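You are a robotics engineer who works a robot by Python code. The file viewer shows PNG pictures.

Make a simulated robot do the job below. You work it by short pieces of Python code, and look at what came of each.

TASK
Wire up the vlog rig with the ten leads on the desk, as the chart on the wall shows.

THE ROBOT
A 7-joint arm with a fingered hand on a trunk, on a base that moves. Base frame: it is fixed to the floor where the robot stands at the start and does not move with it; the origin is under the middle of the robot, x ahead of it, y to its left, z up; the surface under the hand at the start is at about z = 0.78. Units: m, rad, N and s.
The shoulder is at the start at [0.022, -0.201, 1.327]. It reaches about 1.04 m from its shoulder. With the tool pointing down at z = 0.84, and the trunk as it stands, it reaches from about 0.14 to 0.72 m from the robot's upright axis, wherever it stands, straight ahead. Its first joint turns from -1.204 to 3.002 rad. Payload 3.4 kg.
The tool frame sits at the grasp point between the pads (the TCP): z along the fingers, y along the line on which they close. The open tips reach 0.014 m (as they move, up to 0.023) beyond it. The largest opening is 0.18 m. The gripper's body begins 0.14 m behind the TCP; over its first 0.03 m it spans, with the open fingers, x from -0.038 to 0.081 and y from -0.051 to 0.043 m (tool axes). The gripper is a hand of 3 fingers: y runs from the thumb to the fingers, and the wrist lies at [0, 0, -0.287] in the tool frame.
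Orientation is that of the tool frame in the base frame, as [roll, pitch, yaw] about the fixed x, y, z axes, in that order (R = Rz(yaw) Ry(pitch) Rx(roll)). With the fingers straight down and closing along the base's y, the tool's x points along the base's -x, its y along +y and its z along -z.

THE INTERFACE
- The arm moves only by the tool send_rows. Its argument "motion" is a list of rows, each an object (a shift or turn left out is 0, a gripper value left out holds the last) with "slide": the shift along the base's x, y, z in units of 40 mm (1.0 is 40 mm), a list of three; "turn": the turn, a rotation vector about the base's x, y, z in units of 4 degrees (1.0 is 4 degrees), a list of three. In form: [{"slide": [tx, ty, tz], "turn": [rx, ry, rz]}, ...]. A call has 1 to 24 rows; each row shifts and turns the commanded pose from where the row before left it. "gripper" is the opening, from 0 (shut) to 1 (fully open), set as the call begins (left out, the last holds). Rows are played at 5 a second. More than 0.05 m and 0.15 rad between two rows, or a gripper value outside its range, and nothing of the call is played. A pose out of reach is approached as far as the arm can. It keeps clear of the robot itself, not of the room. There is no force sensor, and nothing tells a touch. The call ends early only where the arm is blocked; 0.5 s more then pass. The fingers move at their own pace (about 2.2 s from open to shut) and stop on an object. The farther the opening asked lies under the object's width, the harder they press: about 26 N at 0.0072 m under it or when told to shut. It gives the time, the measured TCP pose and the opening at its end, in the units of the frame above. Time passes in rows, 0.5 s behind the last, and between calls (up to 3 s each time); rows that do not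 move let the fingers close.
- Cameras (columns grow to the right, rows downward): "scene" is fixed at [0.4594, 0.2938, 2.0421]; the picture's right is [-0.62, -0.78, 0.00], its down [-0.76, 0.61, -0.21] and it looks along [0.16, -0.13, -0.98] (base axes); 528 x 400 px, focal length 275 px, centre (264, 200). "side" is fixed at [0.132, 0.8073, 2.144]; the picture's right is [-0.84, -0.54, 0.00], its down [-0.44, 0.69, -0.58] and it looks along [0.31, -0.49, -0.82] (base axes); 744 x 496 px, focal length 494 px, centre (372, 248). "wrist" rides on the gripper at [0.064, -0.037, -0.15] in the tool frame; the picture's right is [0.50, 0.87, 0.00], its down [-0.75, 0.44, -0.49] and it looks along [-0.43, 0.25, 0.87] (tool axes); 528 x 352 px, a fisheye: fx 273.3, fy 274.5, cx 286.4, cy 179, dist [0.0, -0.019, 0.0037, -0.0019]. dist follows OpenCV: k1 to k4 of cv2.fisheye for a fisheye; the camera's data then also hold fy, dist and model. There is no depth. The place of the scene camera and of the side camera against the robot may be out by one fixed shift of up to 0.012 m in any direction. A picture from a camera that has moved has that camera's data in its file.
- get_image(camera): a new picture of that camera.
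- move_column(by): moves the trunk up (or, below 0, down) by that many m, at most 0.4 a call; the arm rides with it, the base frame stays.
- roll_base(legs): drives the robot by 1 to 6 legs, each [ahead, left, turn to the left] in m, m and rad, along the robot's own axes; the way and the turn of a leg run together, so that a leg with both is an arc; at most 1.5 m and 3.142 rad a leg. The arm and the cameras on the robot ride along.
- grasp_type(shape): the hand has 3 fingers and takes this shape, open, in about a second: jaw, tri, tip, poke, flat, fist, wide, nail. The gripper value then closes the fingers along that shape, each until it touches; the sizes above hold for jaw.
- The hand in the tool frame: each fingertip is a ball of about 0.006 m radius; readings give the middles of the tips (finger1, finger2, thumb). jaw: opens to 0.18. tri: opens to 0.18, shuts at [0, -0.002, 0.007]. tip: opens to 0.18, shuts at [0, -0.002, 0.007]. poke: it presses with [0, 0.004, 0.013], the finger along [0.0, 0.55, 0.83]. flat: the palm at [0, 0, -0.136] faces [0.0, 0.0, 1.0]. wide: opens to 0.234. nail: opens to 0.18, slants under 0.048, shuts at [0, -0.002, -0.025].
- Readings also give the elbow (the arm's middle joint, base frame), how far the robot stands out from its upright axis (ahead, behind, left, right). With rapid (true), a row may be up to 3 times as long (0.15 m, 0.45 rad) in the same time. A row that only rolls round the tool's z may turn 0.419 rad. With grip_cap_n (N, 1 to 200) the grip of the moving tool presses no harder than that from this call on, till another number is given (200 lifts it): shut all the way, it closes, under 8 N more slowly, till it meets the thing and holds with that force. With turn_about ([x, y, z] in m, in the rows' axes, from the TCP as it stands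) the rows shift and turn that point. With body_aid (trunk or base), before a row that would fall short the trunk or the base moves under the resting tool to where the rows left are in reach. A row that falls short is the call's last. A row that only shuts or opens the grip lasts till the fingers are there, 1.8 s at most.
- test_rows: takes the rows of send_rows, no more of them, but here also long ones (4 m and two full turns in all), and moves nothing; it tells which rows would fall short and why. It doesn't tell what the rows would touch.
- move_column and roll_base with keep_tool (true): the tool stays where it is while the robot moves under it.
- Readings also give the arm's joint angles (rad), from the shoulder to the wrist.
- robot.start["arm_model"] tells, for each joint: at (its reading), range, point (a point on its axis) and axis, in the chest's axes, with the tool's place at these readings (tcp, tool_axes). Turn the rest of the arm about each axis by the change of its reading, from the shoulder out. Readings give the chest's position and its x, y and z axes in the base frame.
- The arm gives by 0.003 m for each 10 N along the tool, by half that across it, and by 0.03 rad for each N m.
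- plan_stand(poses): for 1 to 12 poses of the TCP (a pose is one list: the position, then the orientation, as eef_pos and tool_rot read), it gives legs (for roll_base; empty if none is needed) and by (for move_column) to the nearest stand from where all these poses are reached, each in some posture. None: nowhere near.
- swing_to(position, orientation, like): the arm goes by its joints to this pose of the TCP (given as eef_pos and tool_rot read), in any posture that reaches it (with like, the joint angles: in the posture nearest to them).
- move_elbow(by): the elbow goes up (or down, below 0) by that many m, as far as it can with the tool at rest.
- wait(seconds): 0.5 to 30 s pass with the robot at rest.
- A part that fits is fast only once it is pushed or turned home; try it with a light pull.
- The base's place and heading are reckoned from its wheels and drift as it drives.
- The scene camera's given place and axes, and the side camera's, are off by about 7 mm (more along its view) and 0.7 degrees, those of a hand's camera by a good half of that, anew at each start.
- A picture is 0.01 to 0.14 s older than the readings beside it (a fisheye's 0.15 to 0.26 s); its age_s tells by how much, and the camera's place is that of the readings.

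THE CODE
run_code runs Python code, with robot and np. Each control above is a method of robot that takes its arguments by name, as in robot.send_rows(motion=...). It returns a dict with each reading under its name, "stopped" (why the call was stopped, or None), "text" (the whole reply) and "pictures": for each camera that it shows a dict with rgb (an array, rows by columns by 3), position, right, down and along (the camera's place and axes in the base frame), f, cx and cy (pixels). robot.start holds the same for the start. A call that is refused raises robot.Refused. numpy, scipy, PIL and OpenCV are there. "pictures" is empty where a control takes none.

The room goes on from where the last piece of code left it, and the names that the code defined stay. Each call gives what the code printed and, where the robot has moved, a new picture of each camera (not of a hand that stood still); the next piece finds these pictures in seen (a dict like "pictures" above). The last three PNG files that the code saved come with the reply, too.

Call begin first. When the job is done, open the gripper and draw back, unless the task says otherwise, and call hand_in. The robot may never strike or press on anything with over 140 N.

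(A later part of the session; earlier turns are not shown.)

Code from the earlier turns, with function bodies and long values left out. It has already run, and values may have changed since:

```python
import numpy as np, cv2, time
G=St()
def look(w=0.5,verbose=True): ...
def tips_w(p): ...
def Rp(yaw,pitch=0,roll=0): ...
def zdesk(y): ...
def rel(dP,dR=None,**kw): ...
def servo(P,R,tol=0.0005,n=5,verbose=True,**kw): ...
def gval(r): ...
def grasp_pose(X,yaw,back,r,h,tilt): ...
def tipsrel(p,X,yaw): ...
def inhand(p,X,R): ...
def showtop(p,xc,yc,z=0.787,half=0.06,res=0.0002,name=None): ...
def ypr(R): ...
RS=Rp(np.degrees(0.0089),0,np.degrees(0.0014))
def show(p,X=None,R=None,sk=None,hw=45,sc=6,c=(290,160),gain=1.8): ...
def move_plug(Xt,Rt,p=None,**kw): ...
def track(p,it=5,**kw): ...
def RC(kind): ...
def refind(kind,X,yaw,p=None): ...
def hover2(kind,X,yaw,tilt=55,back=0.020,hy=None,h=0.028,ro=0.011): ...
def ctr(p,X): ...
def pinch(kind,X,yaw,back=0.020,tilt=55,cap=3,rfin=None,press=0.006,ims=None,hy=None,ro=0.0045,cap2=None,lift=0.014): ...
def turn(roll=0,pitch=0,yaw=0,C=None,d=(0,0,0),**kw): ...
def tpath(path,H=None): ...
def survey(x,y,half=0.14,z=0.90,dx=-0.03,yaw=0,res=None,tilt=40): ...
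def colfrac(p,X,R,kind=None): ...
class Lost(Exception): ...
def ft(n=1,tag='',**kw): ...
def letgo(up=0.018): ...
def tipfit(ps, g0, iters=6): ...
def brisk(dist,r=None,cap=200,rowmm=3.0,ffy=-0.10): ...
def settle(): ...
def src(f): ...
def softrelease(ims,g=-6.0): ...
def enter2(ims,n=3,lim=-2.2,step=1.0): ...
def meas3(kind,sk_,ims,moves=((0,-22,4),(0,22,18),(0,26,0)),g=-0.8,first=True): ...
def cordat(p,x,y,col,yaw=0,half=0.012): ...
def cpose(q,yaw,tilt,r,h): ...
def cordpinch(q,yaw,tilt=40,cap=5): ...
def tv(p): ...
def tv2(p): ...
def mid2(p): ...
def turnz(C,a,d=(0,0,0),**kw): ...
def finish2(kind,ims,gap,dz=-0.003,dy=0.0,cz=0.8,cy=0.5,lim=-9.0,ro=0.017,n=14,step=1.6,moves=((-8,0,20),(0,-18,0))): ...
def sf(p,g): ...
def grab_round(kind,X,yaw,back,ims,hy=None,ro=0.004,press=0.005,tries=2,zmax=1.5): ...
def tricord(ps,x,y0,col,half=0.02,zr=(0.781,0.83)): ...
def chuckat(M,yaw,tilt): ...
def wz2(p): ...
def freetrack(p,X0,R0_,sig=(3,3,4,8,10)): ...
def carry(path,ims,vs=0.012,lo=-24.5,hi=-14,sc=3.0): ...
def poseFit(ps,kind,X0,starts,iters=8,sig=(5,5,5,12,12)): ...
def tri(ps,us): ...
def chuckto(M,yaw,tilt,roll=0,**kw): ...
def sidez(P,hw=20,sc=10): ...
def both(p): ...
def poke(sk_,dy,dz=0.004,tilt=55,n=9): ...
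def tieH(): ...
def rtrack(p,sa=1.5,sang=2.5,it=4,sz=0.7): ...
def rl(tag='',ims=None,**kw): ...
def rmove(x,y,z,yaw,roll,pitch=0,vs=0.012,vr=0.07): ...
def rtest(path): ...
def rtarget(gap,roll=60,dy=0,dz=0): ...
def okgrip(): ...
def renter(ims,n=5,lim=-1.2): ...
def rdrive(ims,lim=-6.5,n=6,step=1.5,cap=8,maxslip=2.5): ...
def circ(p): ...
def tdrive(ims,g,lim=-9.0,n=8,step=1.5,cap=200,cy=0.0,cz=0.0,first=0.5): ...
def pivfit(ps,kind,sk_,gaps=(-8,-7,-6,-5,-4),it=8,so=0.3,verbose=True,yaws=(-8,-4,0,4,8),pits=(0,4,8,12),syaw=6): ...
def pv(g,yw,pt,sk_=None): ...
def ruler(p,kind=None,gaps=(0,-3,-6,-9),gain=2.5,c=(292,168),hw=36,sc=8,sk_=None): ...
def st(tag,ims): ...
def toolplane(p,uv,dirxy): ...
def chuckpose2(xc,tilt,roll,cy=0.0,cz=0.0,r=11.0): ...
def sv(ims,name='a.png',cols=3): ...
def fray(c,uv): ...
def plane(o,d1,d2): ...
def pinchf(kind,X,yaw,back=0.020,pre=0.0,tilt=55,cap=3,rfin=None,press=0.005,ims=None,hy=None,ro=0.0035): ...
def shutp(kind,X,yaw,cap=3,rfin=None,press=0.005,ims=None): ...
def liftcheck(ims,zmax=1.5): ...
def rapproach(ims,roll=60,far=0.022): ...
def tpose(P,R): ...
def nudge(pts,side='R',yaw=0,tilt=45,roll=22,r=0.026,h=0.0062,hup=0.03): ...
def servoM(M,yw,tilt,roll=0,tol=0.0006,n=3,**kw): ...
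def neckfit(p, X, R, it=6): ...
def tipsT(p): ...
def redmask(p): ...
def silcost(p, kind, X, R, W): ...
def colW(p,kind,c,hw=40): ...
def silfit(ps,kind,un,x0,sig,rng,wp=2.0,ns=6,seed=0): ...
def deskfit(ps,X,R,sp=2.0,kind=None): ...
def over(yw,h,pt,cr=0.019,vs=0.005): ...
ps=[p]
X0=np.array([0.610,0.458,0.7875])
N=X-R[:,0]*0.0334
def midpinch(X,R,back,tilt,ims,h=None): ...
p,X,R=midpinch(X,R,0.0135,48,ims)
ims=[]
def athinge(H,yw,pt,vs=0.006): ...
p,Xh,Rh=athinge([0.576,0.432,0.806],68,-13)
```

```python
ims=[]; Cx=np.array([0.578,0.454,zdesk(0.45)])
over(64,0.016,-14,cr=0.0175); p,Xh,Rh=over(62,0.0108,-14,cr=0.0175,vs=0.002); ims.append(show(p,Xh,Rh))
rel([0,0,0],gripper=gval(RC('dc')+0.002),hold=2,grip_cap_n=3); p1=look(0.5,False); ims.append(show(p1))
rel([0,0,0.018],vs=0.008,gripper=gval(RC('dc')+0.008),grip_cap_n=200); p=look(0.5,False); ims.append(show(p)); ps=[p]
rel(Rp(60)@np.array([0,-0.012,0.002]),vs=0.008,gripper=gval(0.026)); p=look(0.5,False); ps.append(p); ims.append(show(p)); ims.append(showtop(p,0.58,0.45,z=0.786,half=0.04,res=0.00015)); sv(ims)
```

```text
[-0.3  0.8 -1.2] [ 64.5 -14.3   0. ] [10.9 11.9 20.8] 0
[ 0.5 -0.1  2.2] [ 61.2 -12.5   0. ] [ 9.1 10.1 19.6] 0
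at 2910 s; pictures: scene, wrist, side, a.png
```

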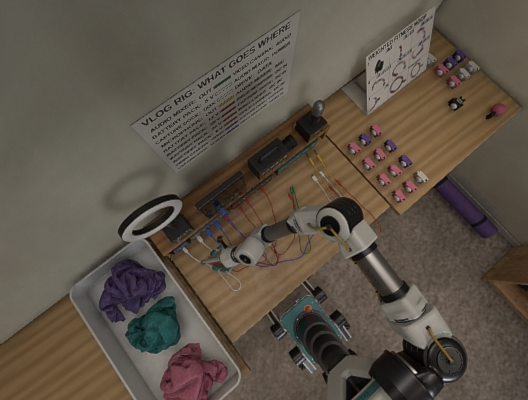

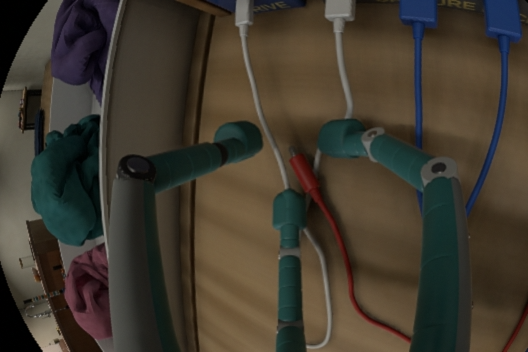

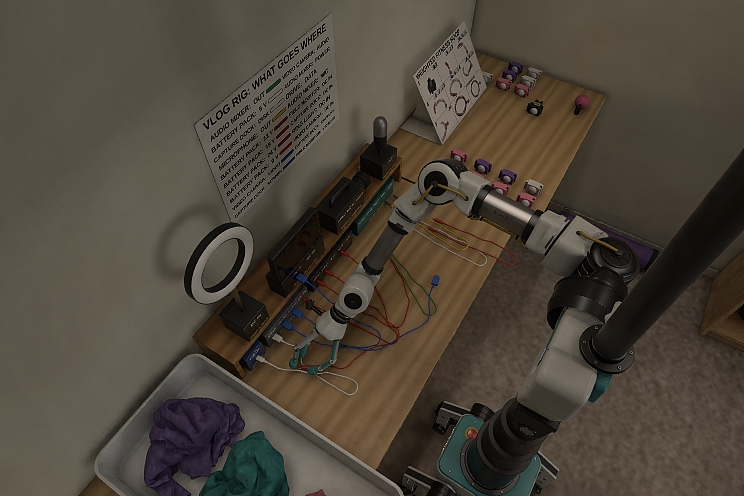

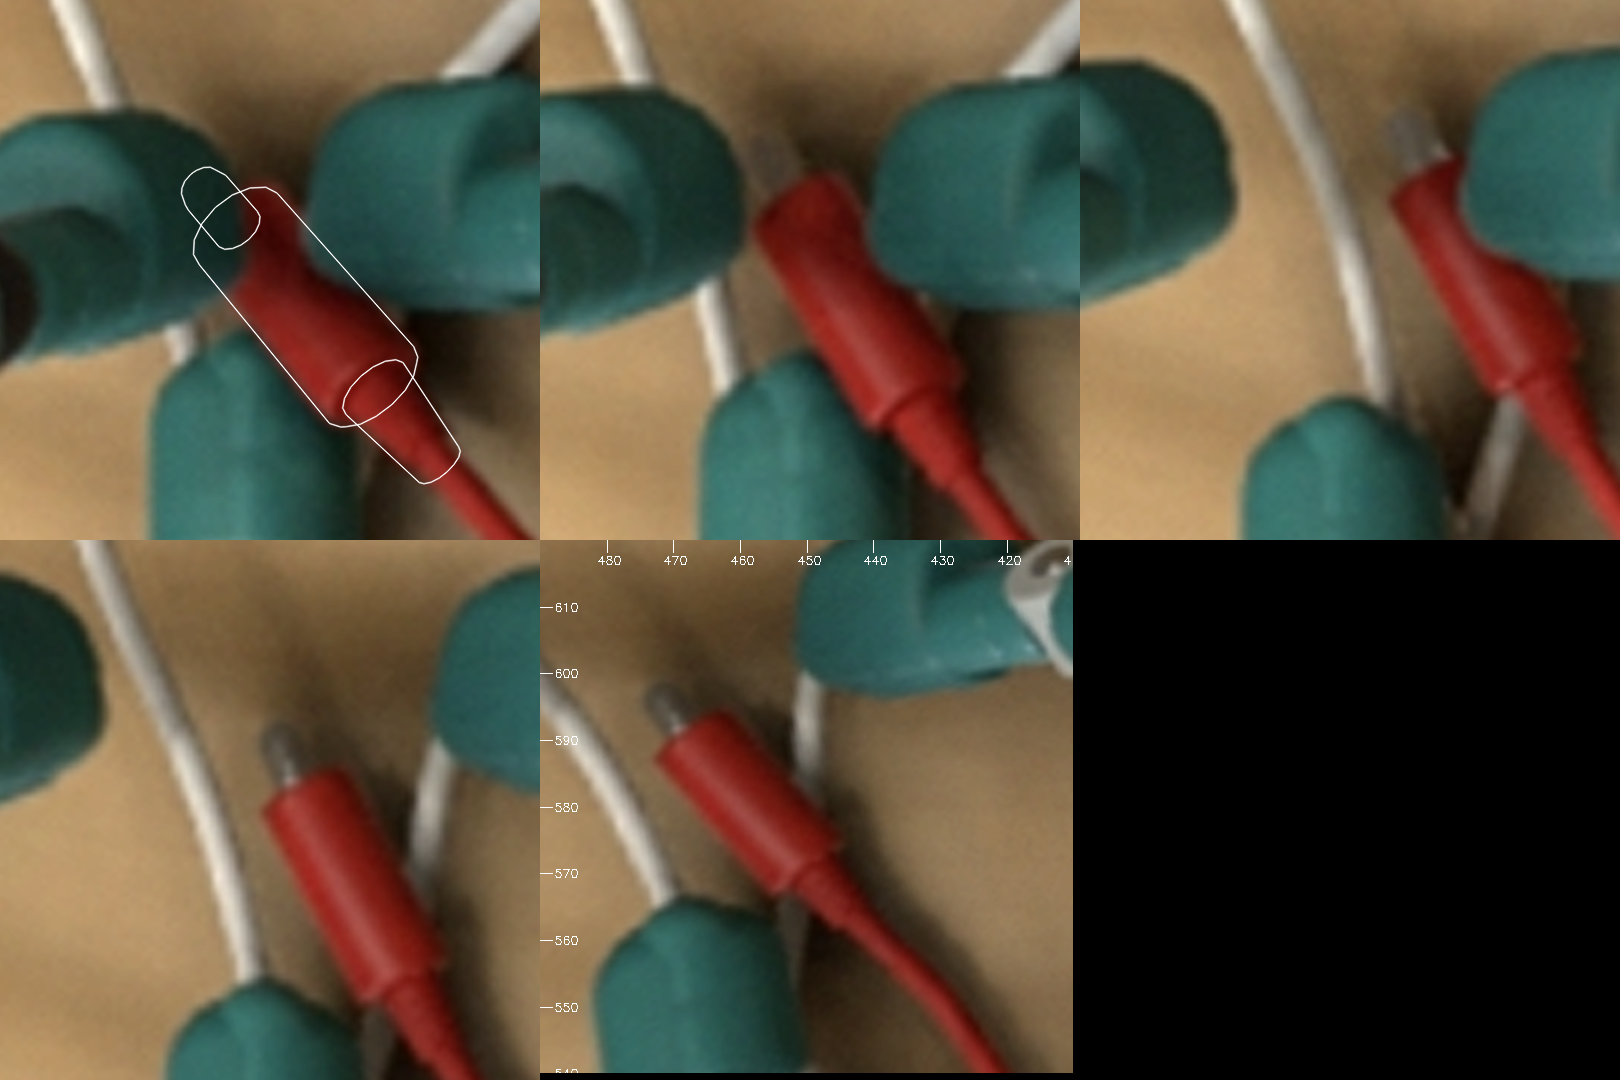

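```python
N=np.array([0.567,0.443,0.793])
p=chuckto(N+[-0.002,0.004,0.03],46,58,vs=0.01,vr=0.05,gripper=gval(0.024)); ps.append(p)
p=chuckto(N+[0.004,-0.002,0.018],46,58,vs=0.01,vr=0.05); ps.append(p)
X0=np.array([0.590,0.466,0.7875])
X,R=poseFit(ps[1:],'dc',X0,[(a,b,0,yw,pt) for a in(-2,0,2) for b in(-2,0,2) for yw in(40,44,48) for pt in(-3,-9)]); N=X-R[:,0]*0.0334; print('neck',np.round(N*1e3,1),'h',(N[2]-zdesk(N[1]))*1e3,'front h',(X[2]-zdesk(X[1]))*1e3,[q['nlm'] for q in ps])
sv([show(q,X,R,c=ctr(q,X-R[:,0]*0.015)) for q in ps[1:]])
```

```text
front [591.4 465.2 789.8] ypr [42.3  0. ] dl 0.08 cost 0.16
neck [566.7 442.7 789.8] h 8.01227726802023 front h 7.998569829935964 [0, 0, 3, 4]
at 2914 s; pictures: scene, wrist, side, a.png
```

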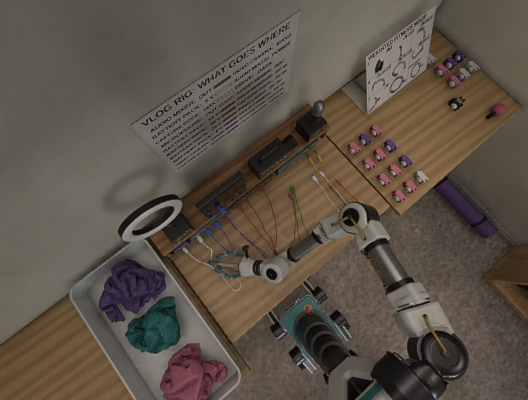

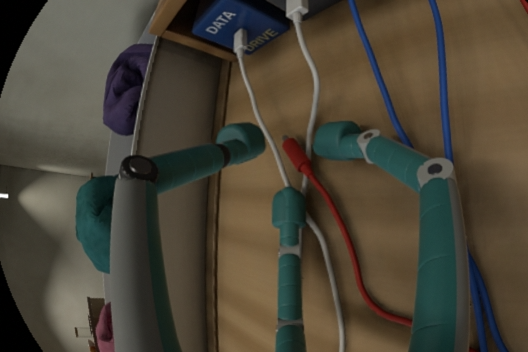

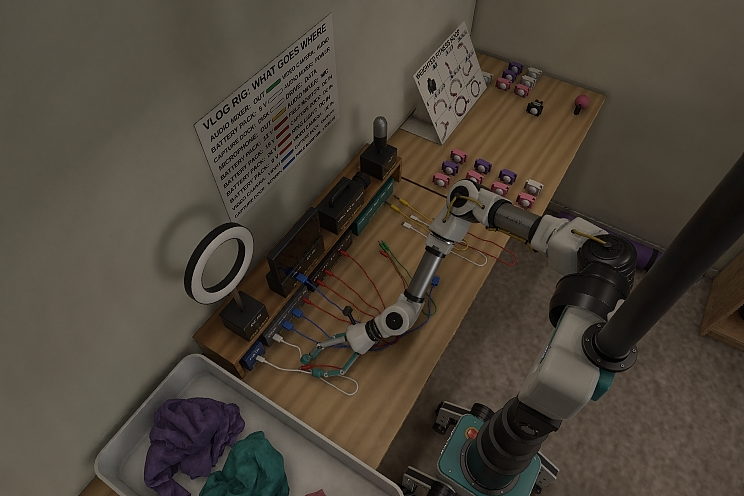

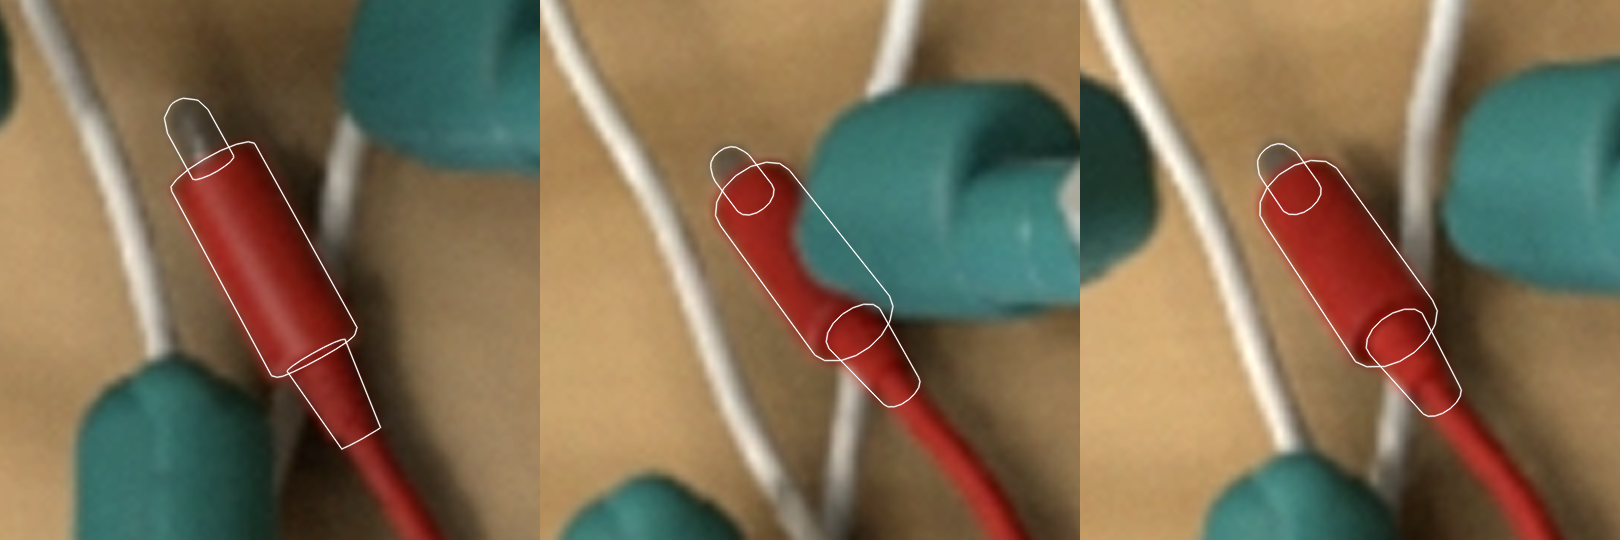

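```python
rel([0,0,0.02],vs=0.01); look(0.5,False)
P,R=cpose([0.47,0.435],40,32,0.02,0.05); p=G.p; rel(P-p['Pt'],R@p['Rt'].T,vs=0.015,vr=0.06,gripper=gval(0.03)); p=look(0.5,False); print(G.r['elbow'])
sv(showtop(p,0.49,0.45,z=0.784,half=0.12,res=0.0003))
```

```text
[0.3916, 0.0124, 1.2415]
at 2918 s; pictures: scene, wrist, side, a.png
```

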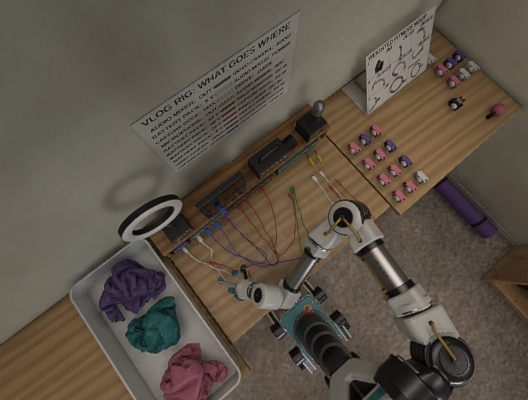

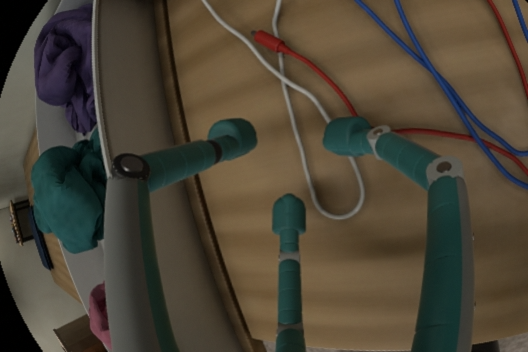

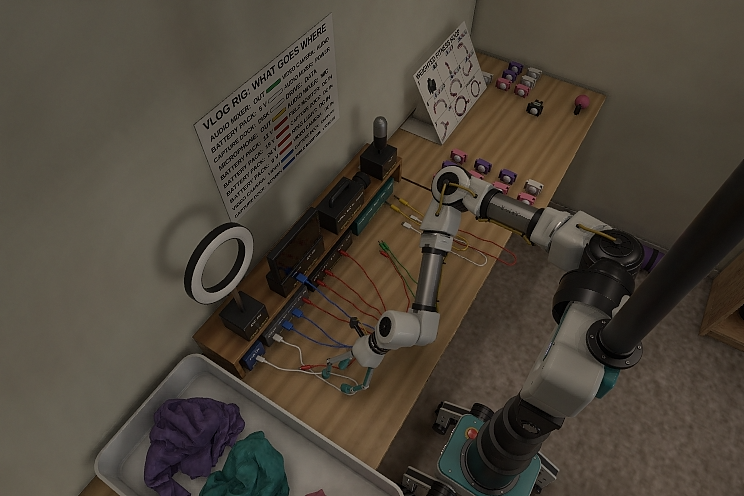

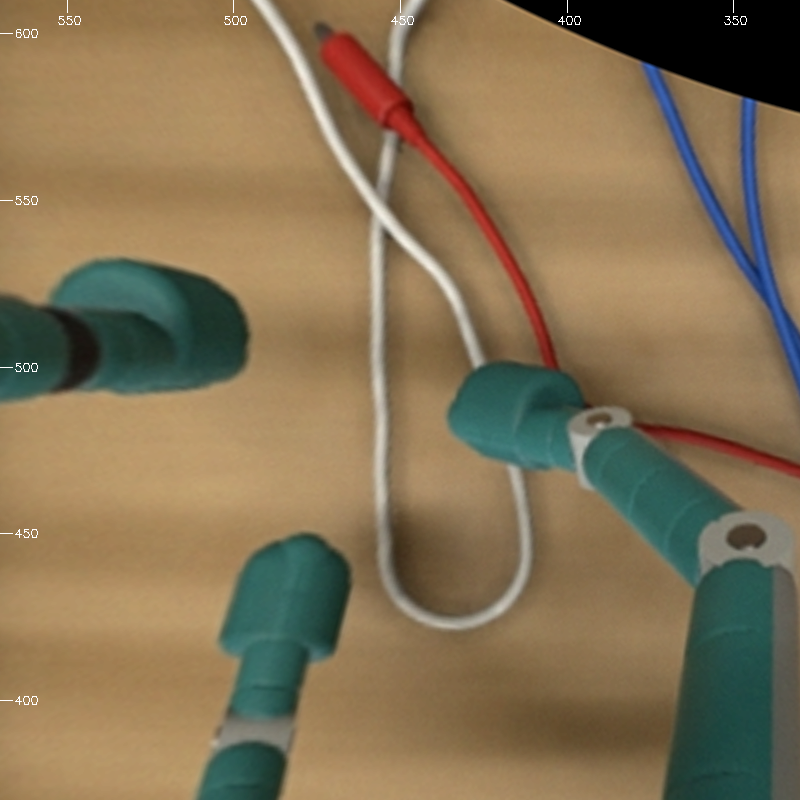

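```python
q=cordat(p,0.452,0.413,'white',yaw=5,half=0.008); print(q)
P,R=cpose(q,10,32,0.012,0.03); p=G.p; rel(P-p['Pt'],R@p['Rt'].T,vs=0.012,vr=0.06,gripper=gval(0.012)); look(0.5,False)
p=cordpinch(q,10,tilt=32); ims=[]
for tg,yw in (((0.450,0.46),5),((0.460,0.51),5),((0.482,0.552),5)):
    C=tips_w(p)[:2].mean(0); turn(yaw=yw,d=(RS.T@np.r_[np.array(tg)-C[:2],0])*1e3,vs=0.006,vr=0.04); p=look(0.5,False); print(np.round(tips_w(p)[:2].mean(0)*1e3,1)); ims.append(showtop(p,0.53,0.48,z=0.784,half=0.1,res=0.00036))
sv(ims)
```

```text
cord off [-0.  -0.5 -0. ]
[0.452  0.4128 0.784 ]
cordpinch w 0.0 [[4.7, -3.5, 5.2], [2.7, 4.1, 5.9], [10.3, 1.0, 9.2]]
[451.5 458.2 787.9]
[457.1 509.9 786.7]
[481.2 553.8 788.7]
at 2935 s; pictures: scene, wrist, side, a.png
```

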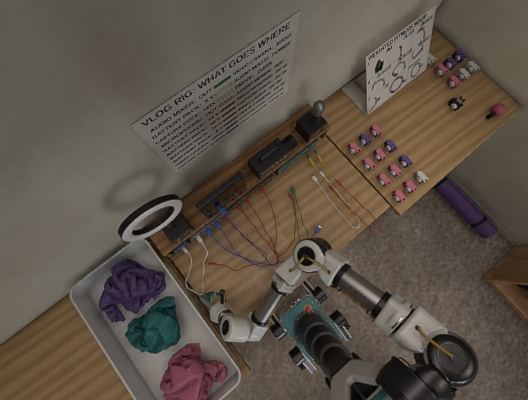

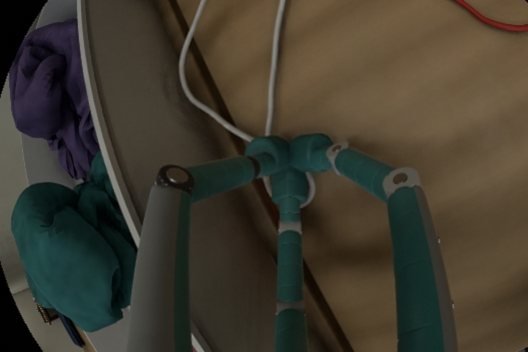

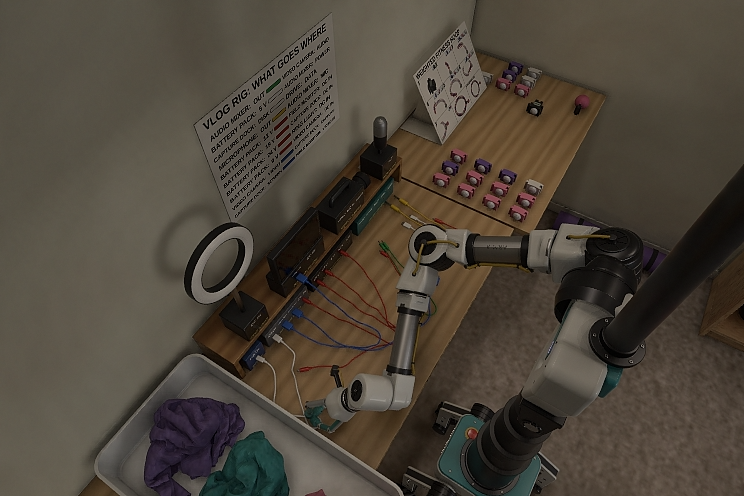

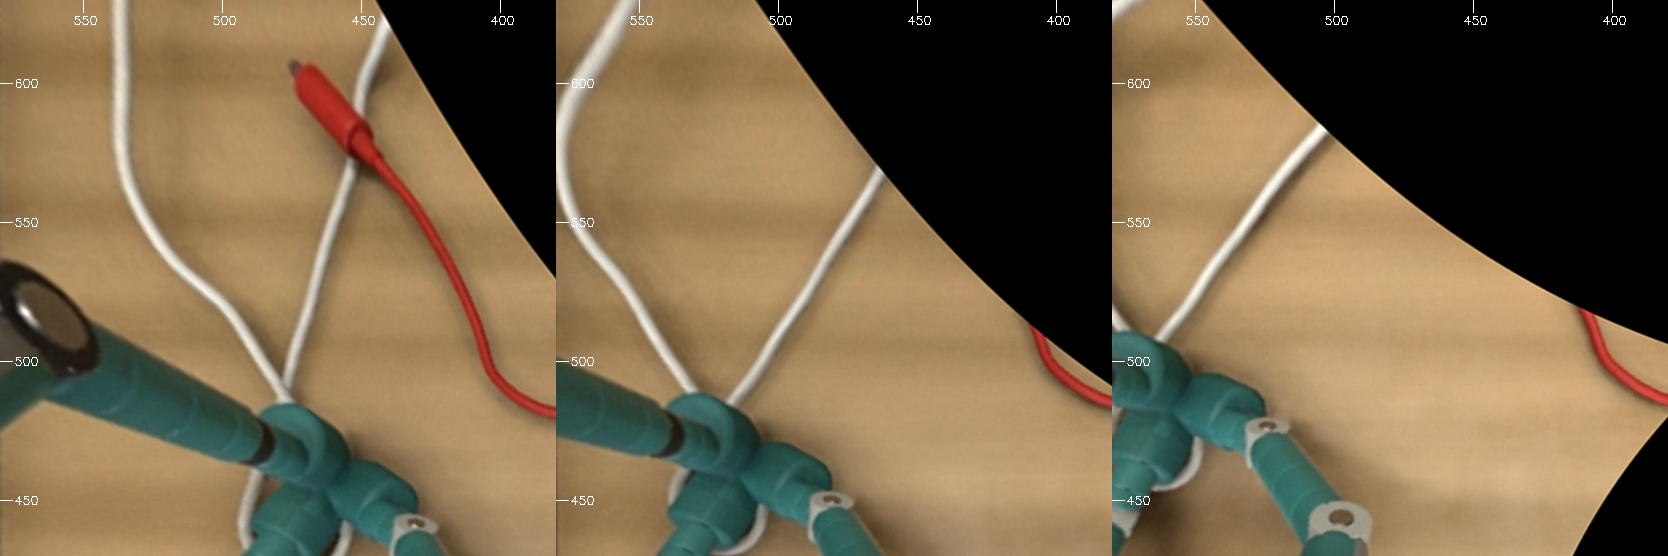

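```python
rel([0,-0.002,0.002],gripper=gval(0.011),grip_cap_n=200,hold=1); rel([0,-0.01,0.03],vs=0.01); look(0.5,False)
o=survey(0.58,0.46,half=0.12,z=0.88,dx=-0.03,yaw=20); sv(o); X,yaw=refind('dc',[0.60,0.468],42)
```

```text
nlm 4 elbow [0.391, 0.074, 1.222]
found [591.1 470.4 787.2] 45.5 cost 0.19 nlm 4
at 2943 s; pictures: scene, wrist, side, a.png
```

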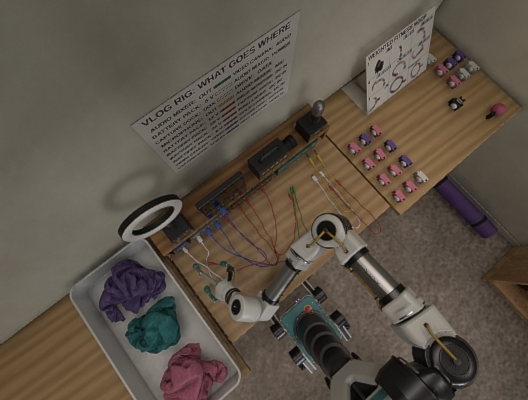

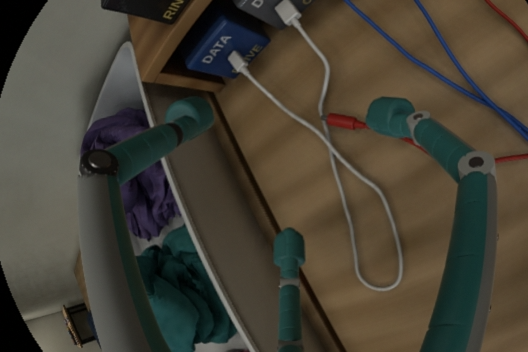

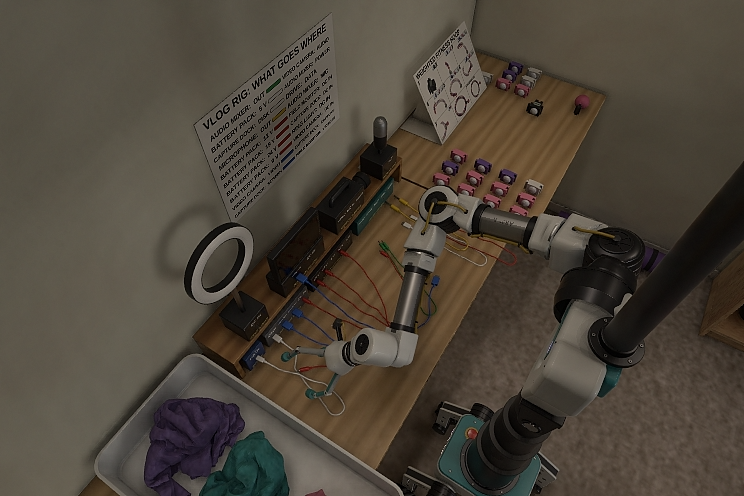

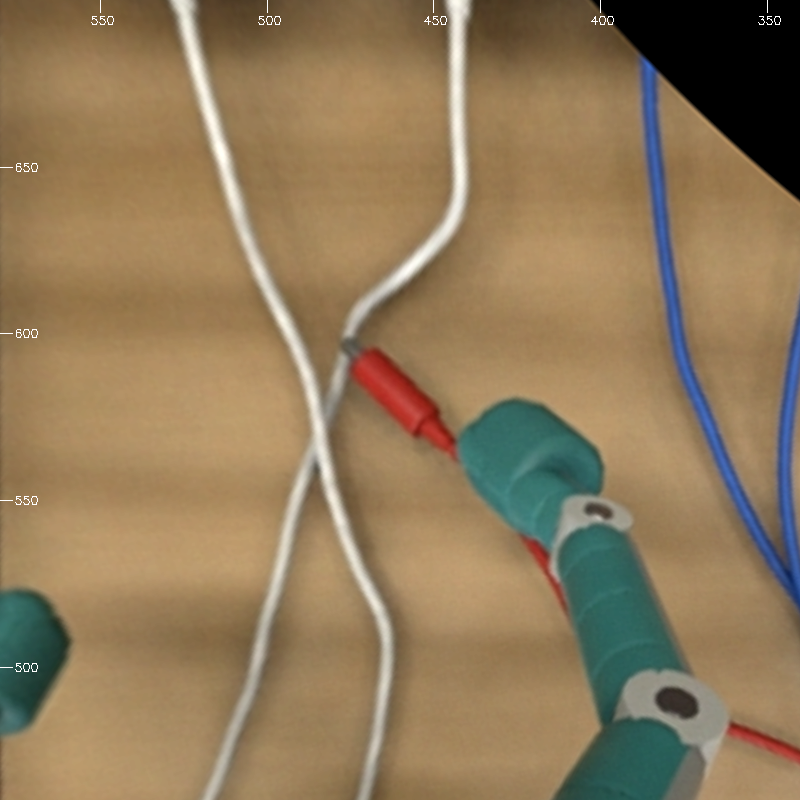

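```python
ps=[G.p]; X,yaw=hover2('dc',X,yaw,tilt=48,back=0.016); ps.append(G.p)
ims=[]
Xf,Rf=pinch('dc',X,yaw,back=0.015,tilt=48,cap=3,ims=ims,press=0.005,lift=0,ro=0.003)
rel([0,0,0.012],vs=0.004); p=look(0.5,False); Xh,Rh=track(p,5); print(np.round(Xh*1e3,1),np.round(ypr(Rh),1),p['nlm']); print(tipsrel(p,Xh,ypr(Rh)[0]),colfrac(p,Xh,Rh)); ims.append(show(p,Xh,Rh)); ims.append(showtop(p,0.61,0.46,z=0.784,half=0.04,res=0.00015)); sv(ims,cols=2)
for x in(0.60,0.605,0.61,0.615,0.62,0.63): print(tricord(ps+[p],x,0.455,'white',half=0.025,zr=(0.781,0.805)))
```

```text
found [590.9 469.9 787.2] 45.8 cost 0.17 nlm 3
down [[-15.4, -12.3, 4.0], [-16.4, 13.6, 2.7], [-0.7, 0.4, 19.3]]
shut 0.0123 [[-14.2, -10.2, 0.8], [-14.3, 11.1, 1.5], [-6.4, 0.2, 12.1]] [0.81 1.25 0.  ] 1.3 lag [-0.5  0.4  0.5]
[589.6 470.4 801.5] [46.1  3.5  0. ] 2
[[-14.2, -10.2, -1.4], [-13.9, 11.5, -1.0], [-5.8, 0.7, 9.6]] 1.0
(array([0.6  , 0.474, 0.787]), np.float32(-0.108671784))
(array([0.605 , 0.4735, 0.785 ]), np.float32(0.45881844))
(array([0.61  , 0.465 , 0.7905]), np.float32(0.53383327))
(array([0.615 , 0.4595, 0.79  ]), np.float32(0.7935127))
(array([0.62  , 0.4495, 0.795 ]), np.float32(1.5718508))
(array([0.63  , 0.4405, 0.801 ]), np.float32(1.9002331))
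at 2957 s; pictures: scene, wrist, side, a.png
```

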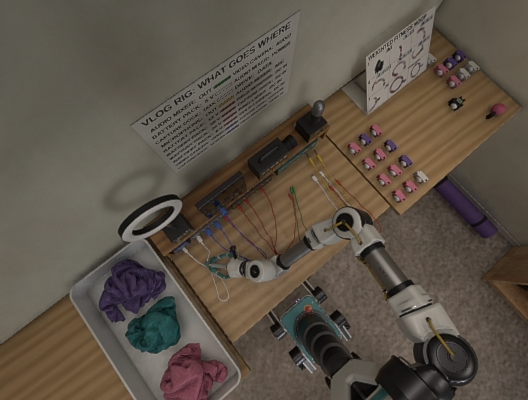

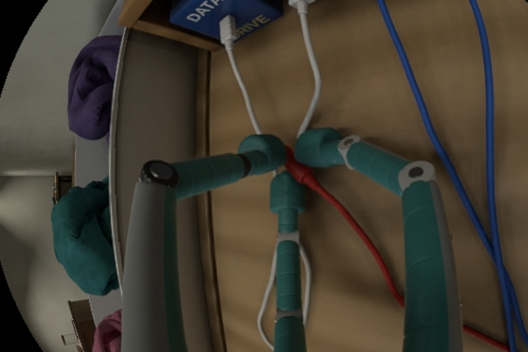

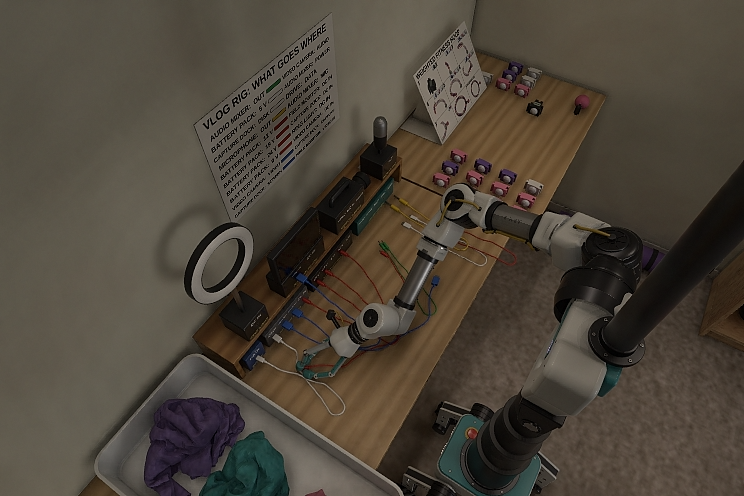

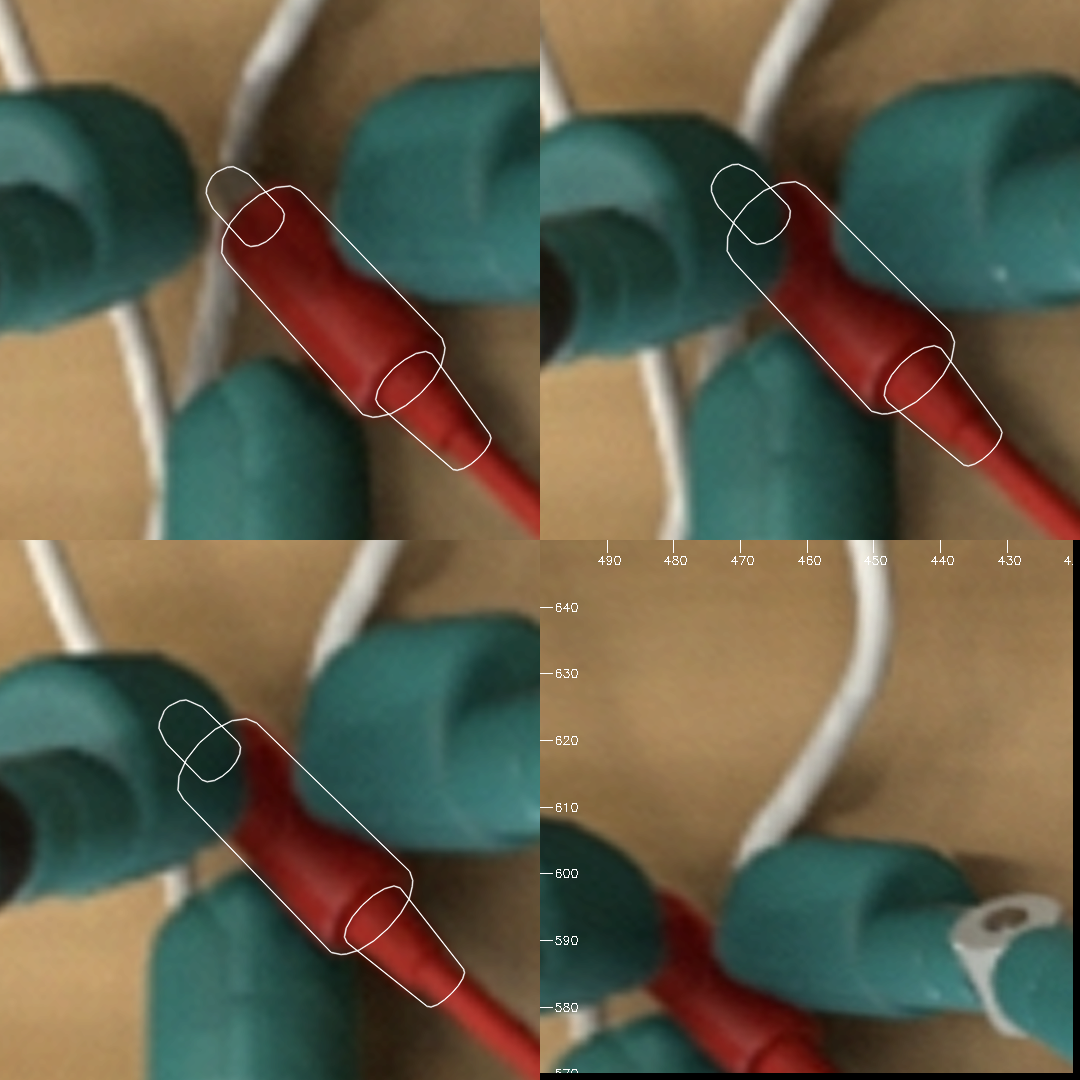

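```python
ims=[]; Cx=np.array([0.6065,0.4665,zdesk(0.45)])
over(40,0.022,-4,cr=0.018); p,Xh,Rh=over(42,0.0135,-4,cr=0.018,vs=0.002); ims.append(show(p,Xh,Rh))
rel([0,0,0],gripper=gval(RC('dc')+0.002),hold=2,grip_cap_n=3); p1=look(0.5,False); ims.append(show(p1))
rel([0,0,0.018],vs=0.006,gripper=gval(RC('dc')+0.006),grip_cap_n=200); p=look(0.5,False); ims.append(show(p)); ps=[p]
rel(Rp(42)@np.array([0,-0.012,0.002]),vs=0.008,gripper=gval(0.026)); p=look(0.5,False); ps.append(p); ims.append(show(p)); ims.append(showtop(p,0.60,0.46,z=0.786,half=0.04,res=0.00015)); sv(ims)
```

```text
[0.8 0.8 0.4] [41.2 -5.   0. ] [22.7 23.  32.5] 3
[-0.5  0.1 -0.7] [43.1 -6.4  0. ] [12.6 12.5 22.6] 3
at 2966 s; pictures: scene, wrist, side, a.png
```

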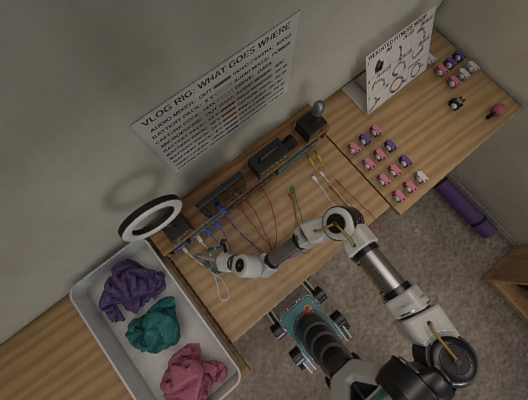

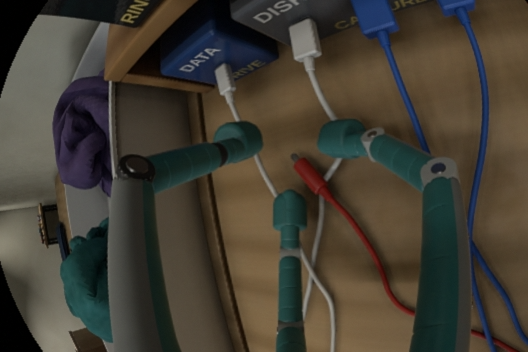

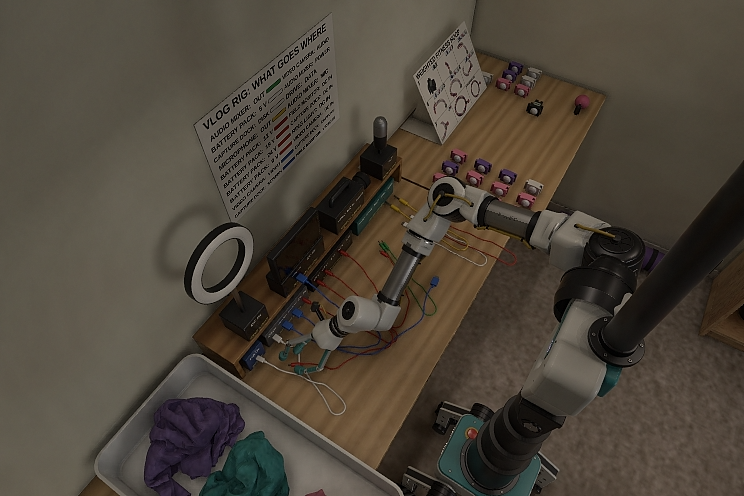

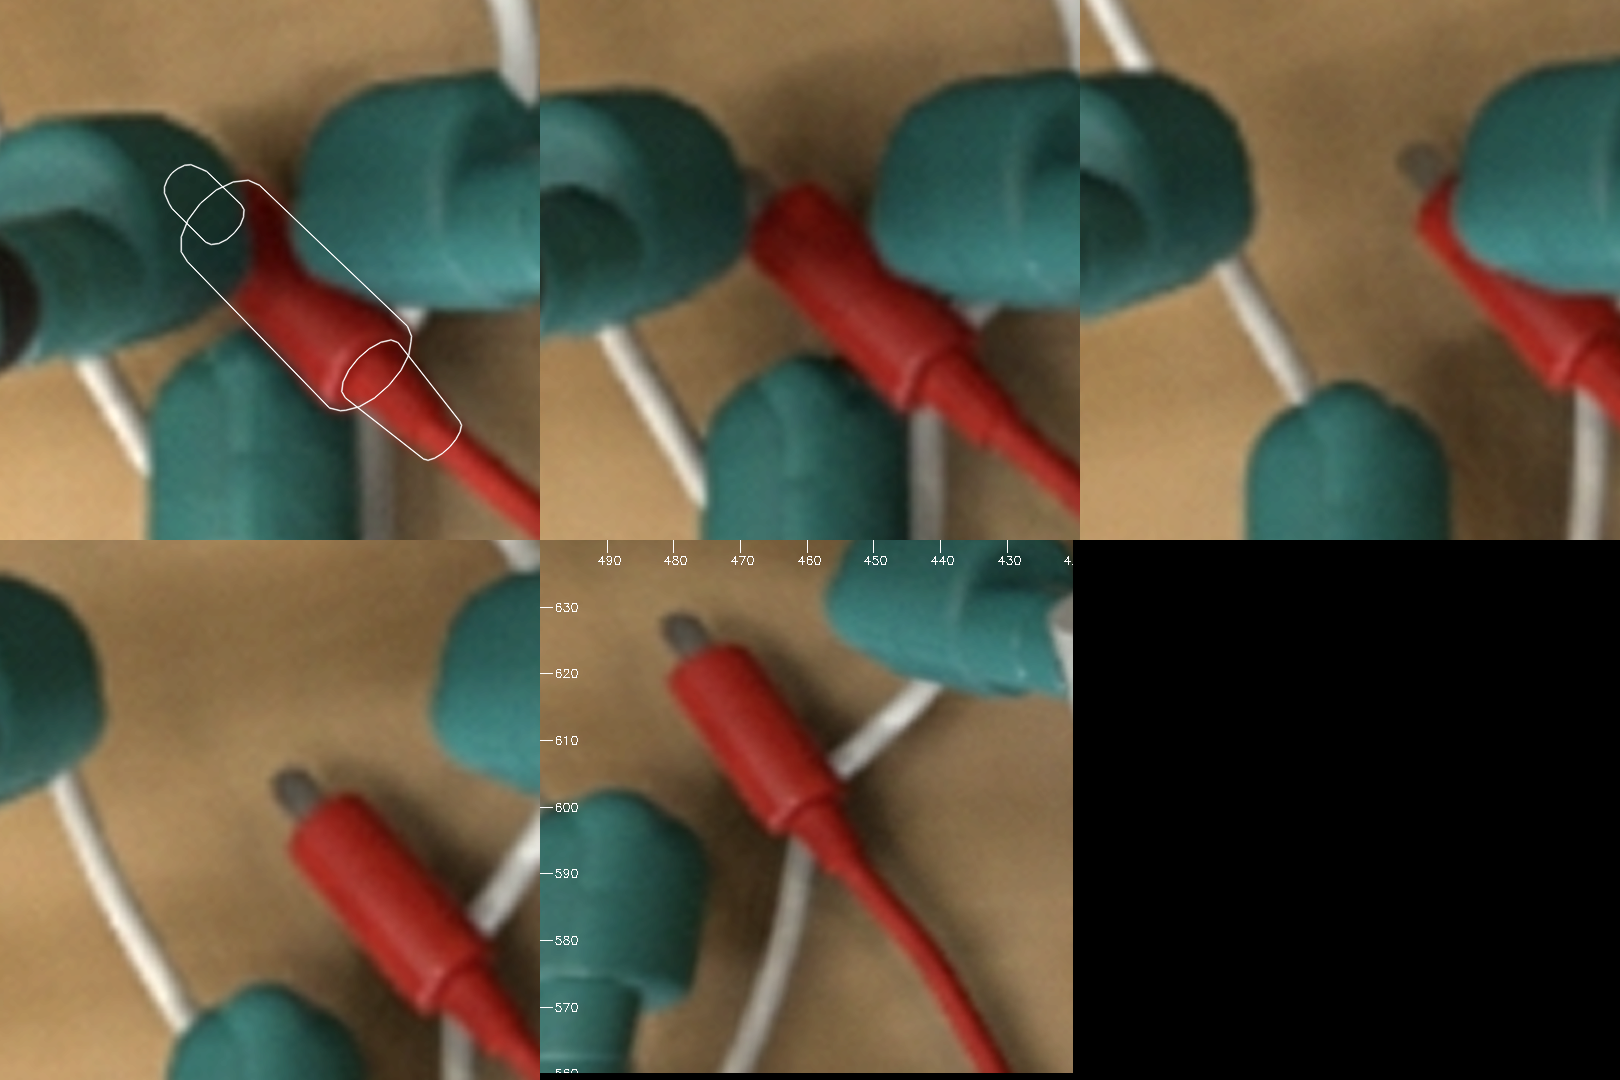

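```python
N=np.array([0.594,0.454,0.793])
p=chuckto(N+[-0.002,0.004,0.03],40,58,vs=0.01,vr=0.05,gripper=gval(0.024)); ps.append(p)
p=chuckto(N+[0.004,-0.002,0.018],40,58,vs=0.01,vr=0.05); ps.append(p)
X0=np.array([0.620,0.474,0.7875])
X,R=poseFit(ps[1:],'dc',X0,[(a,b,0,yw,pt) for a in(-2,0,2) for b in(-2,0,2) for yw in(33,37,41) for pt in(-3,-9)]); N=X-R[:,0]*0.0334; print('neck',np.round(N*1e3,1),'h',(N[2]-zdesk(N[1]))*1e3,'front h',(X[2]-zdesk(X[1]))*1e3,[q['nlm'] for q in ps])
sv([show(q,X,R,c=ctr(q,X-R[:,0]*0.015)) for q in ps[1:]])
```

```text
front [620.6 472.1 790.3] ypr [36.3 -2.3] dl -0.01 cost 0.15
neck [593.7 452.3 791.7] h 9.833800702867656 front h 8.487546761464571 [3, 6, 4, 3]
at 2970 s; pictures: scene, wrist, side, a.png
```

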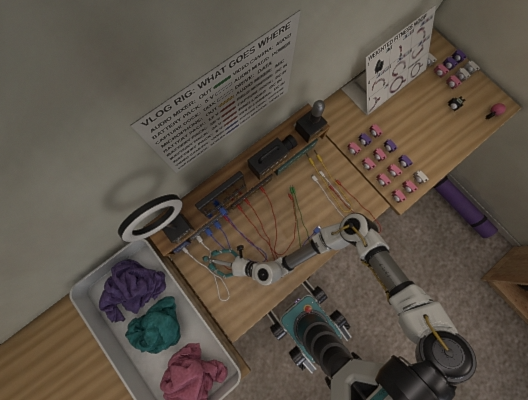

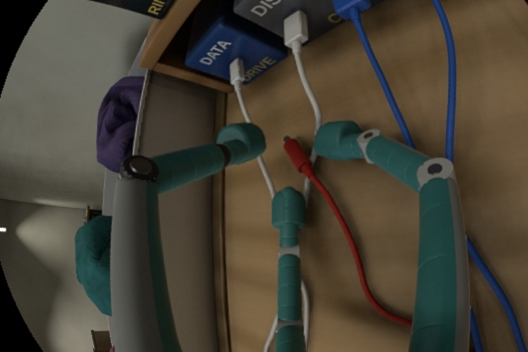

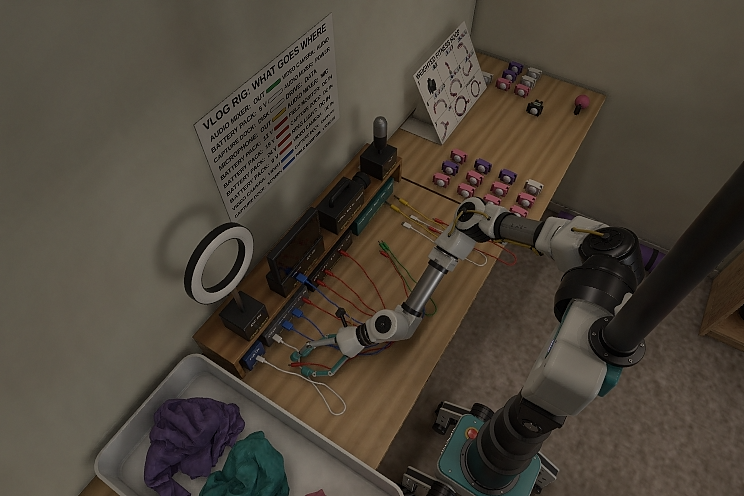

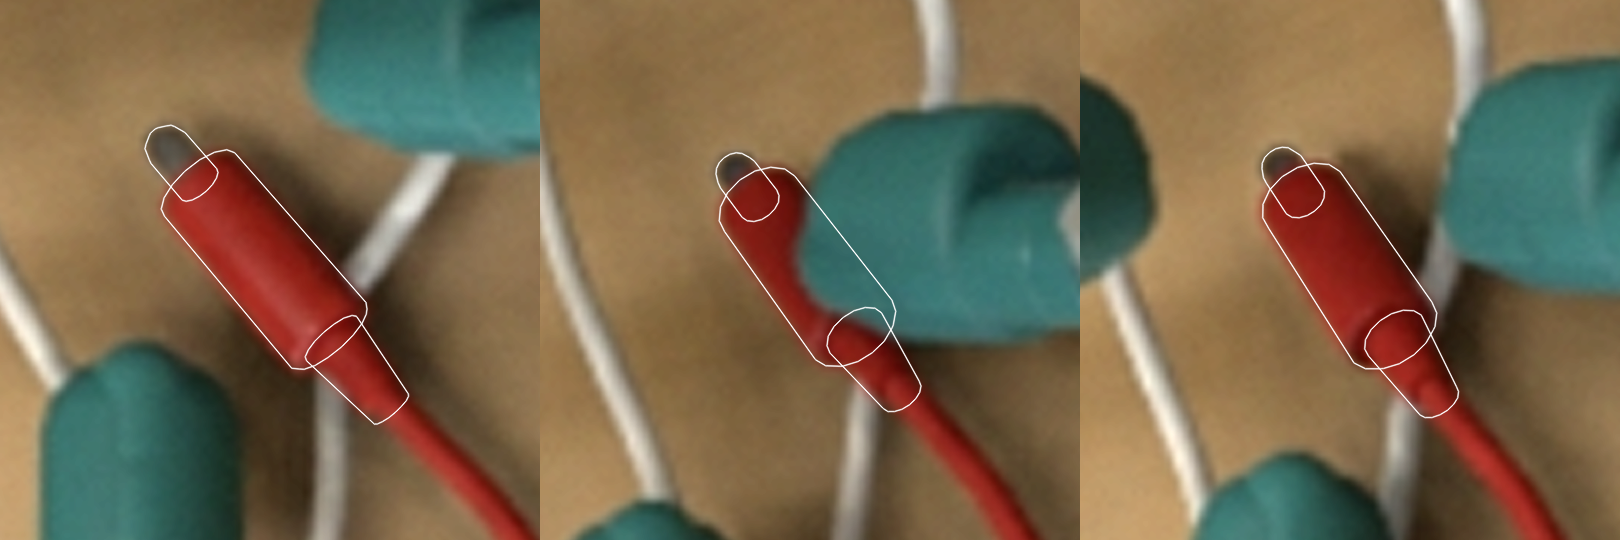

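```python
def neckgrab1(X,R,ims,bk=0.0328,tilt=63,roll=0,dyaw=2,ro=0.0125,hup=0.0012):
    yw=ypr(R)[0]+dyaw; lf=Rp(yw)[:,1]*0.0007
    p=servoM(X-R[:,0]*bk+lf+[0,0,0.009],yw,tilt,roll,vs=0.006,vr=0.05,gripper=gval(0.015),grip_cap_n=200,tol=0.001,n=2); X,R=neckfit(p,X,R); print('over',np.round(X*1e3,1),np.round(ypr(R),1))
    p=servoM(X-R[:,0]*bk+lf+[0,0,hup],yw,tilt,roll,vs=0.003,gripper=gval(ro),tol=0.0008,n=2); X,R=neckfit(p,X,R); ims.append(show(p,X,R))
    print('down',np.round(X*1e3,1),np.round(ypr(R),1),np.round((tips_w(p)-X)@R*1e3,1).tolist(),np.round((tips_w(p)[:,2]-zdesk(X[1]))*1e3,1)); return p,X,R
ims=[]; p,X,R=neckgrab1(X,R,ims,roll=5); sv(ims)
```

```text
over [620.1 472.6 790.4] [35.6 -1.5  0. ]
down [618.8 472.8 790.5] [35.5 -2.3 -0. ] [[-32.7, -10.7, -3.1], [-33.4, 10.8, -2.8], [-26.5, -1.6, 13.9]] [ 6.9  7.2 23.6]
at 2978 s; pictures: scene, wrist, side, a.png
```

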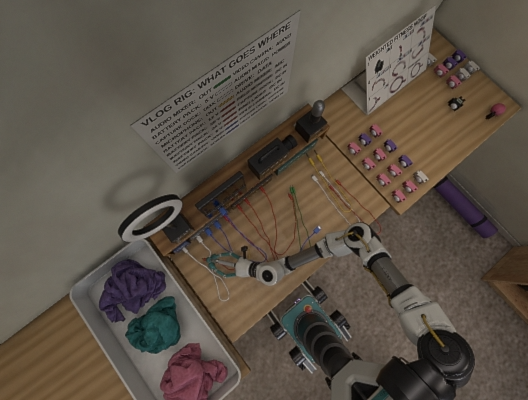

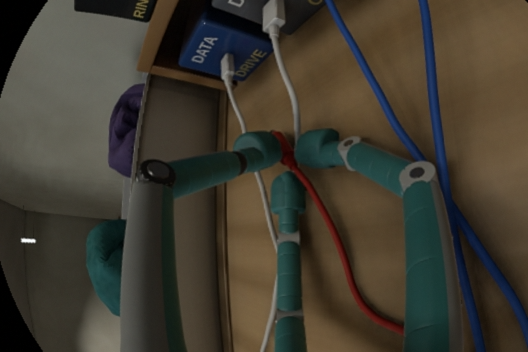

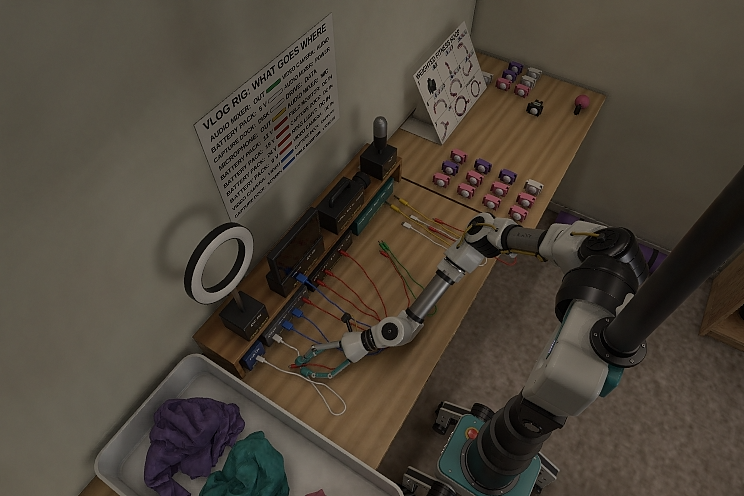

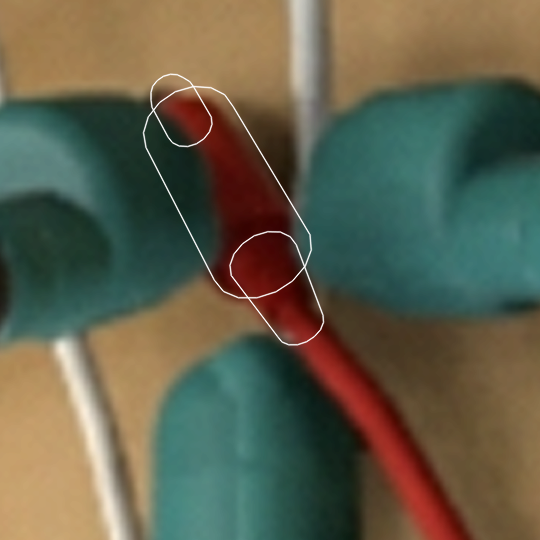

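```python
ims=[]
rel(Rp(36)@np.array([-0.0012,0,-0.0018]),gripper=gval(0.0083),grip_cap_n=4,hold=5); p=look(0.5,False); ims.append(show(p,X,R)); print(tipsT(p),G.r['width'],np.round((tips_w(p)-X)@R*1e3,1).tolist())
rel([0,0,0.006],vs=0.003); p=look(0.5,False); ims.append(show(p)); print(tipsT(p),G.r['width'])
rel([0,0,0.006],vs=0.003); p=look(0.5,False); ims.append(show(p)); print(tipsT(p),G.r['width']); sv(ims)
```

```text
[[7.0, -1.1, 4.8], [-6.5, 3.2, 6.7], [-0.3, -9.8, 6.2]] 0.0112 [[-34.9, -9.5, -0.8], [-35.7, 4.3, -4.3], [-30.3, -2.7, 7.1]]
[[6.7, 0.8, 4.7], [-7.4, 5.5, 5.8], [-0.2, -7.2, 6.0]] 0.0107
[[6.7, 0.8, 4.7], [-7.4, 5.5, 5.8], [-0.2, -7.2, 6.0]] 0.0107
at 2983 s; pictures: scene, wrist, side, a.png
```

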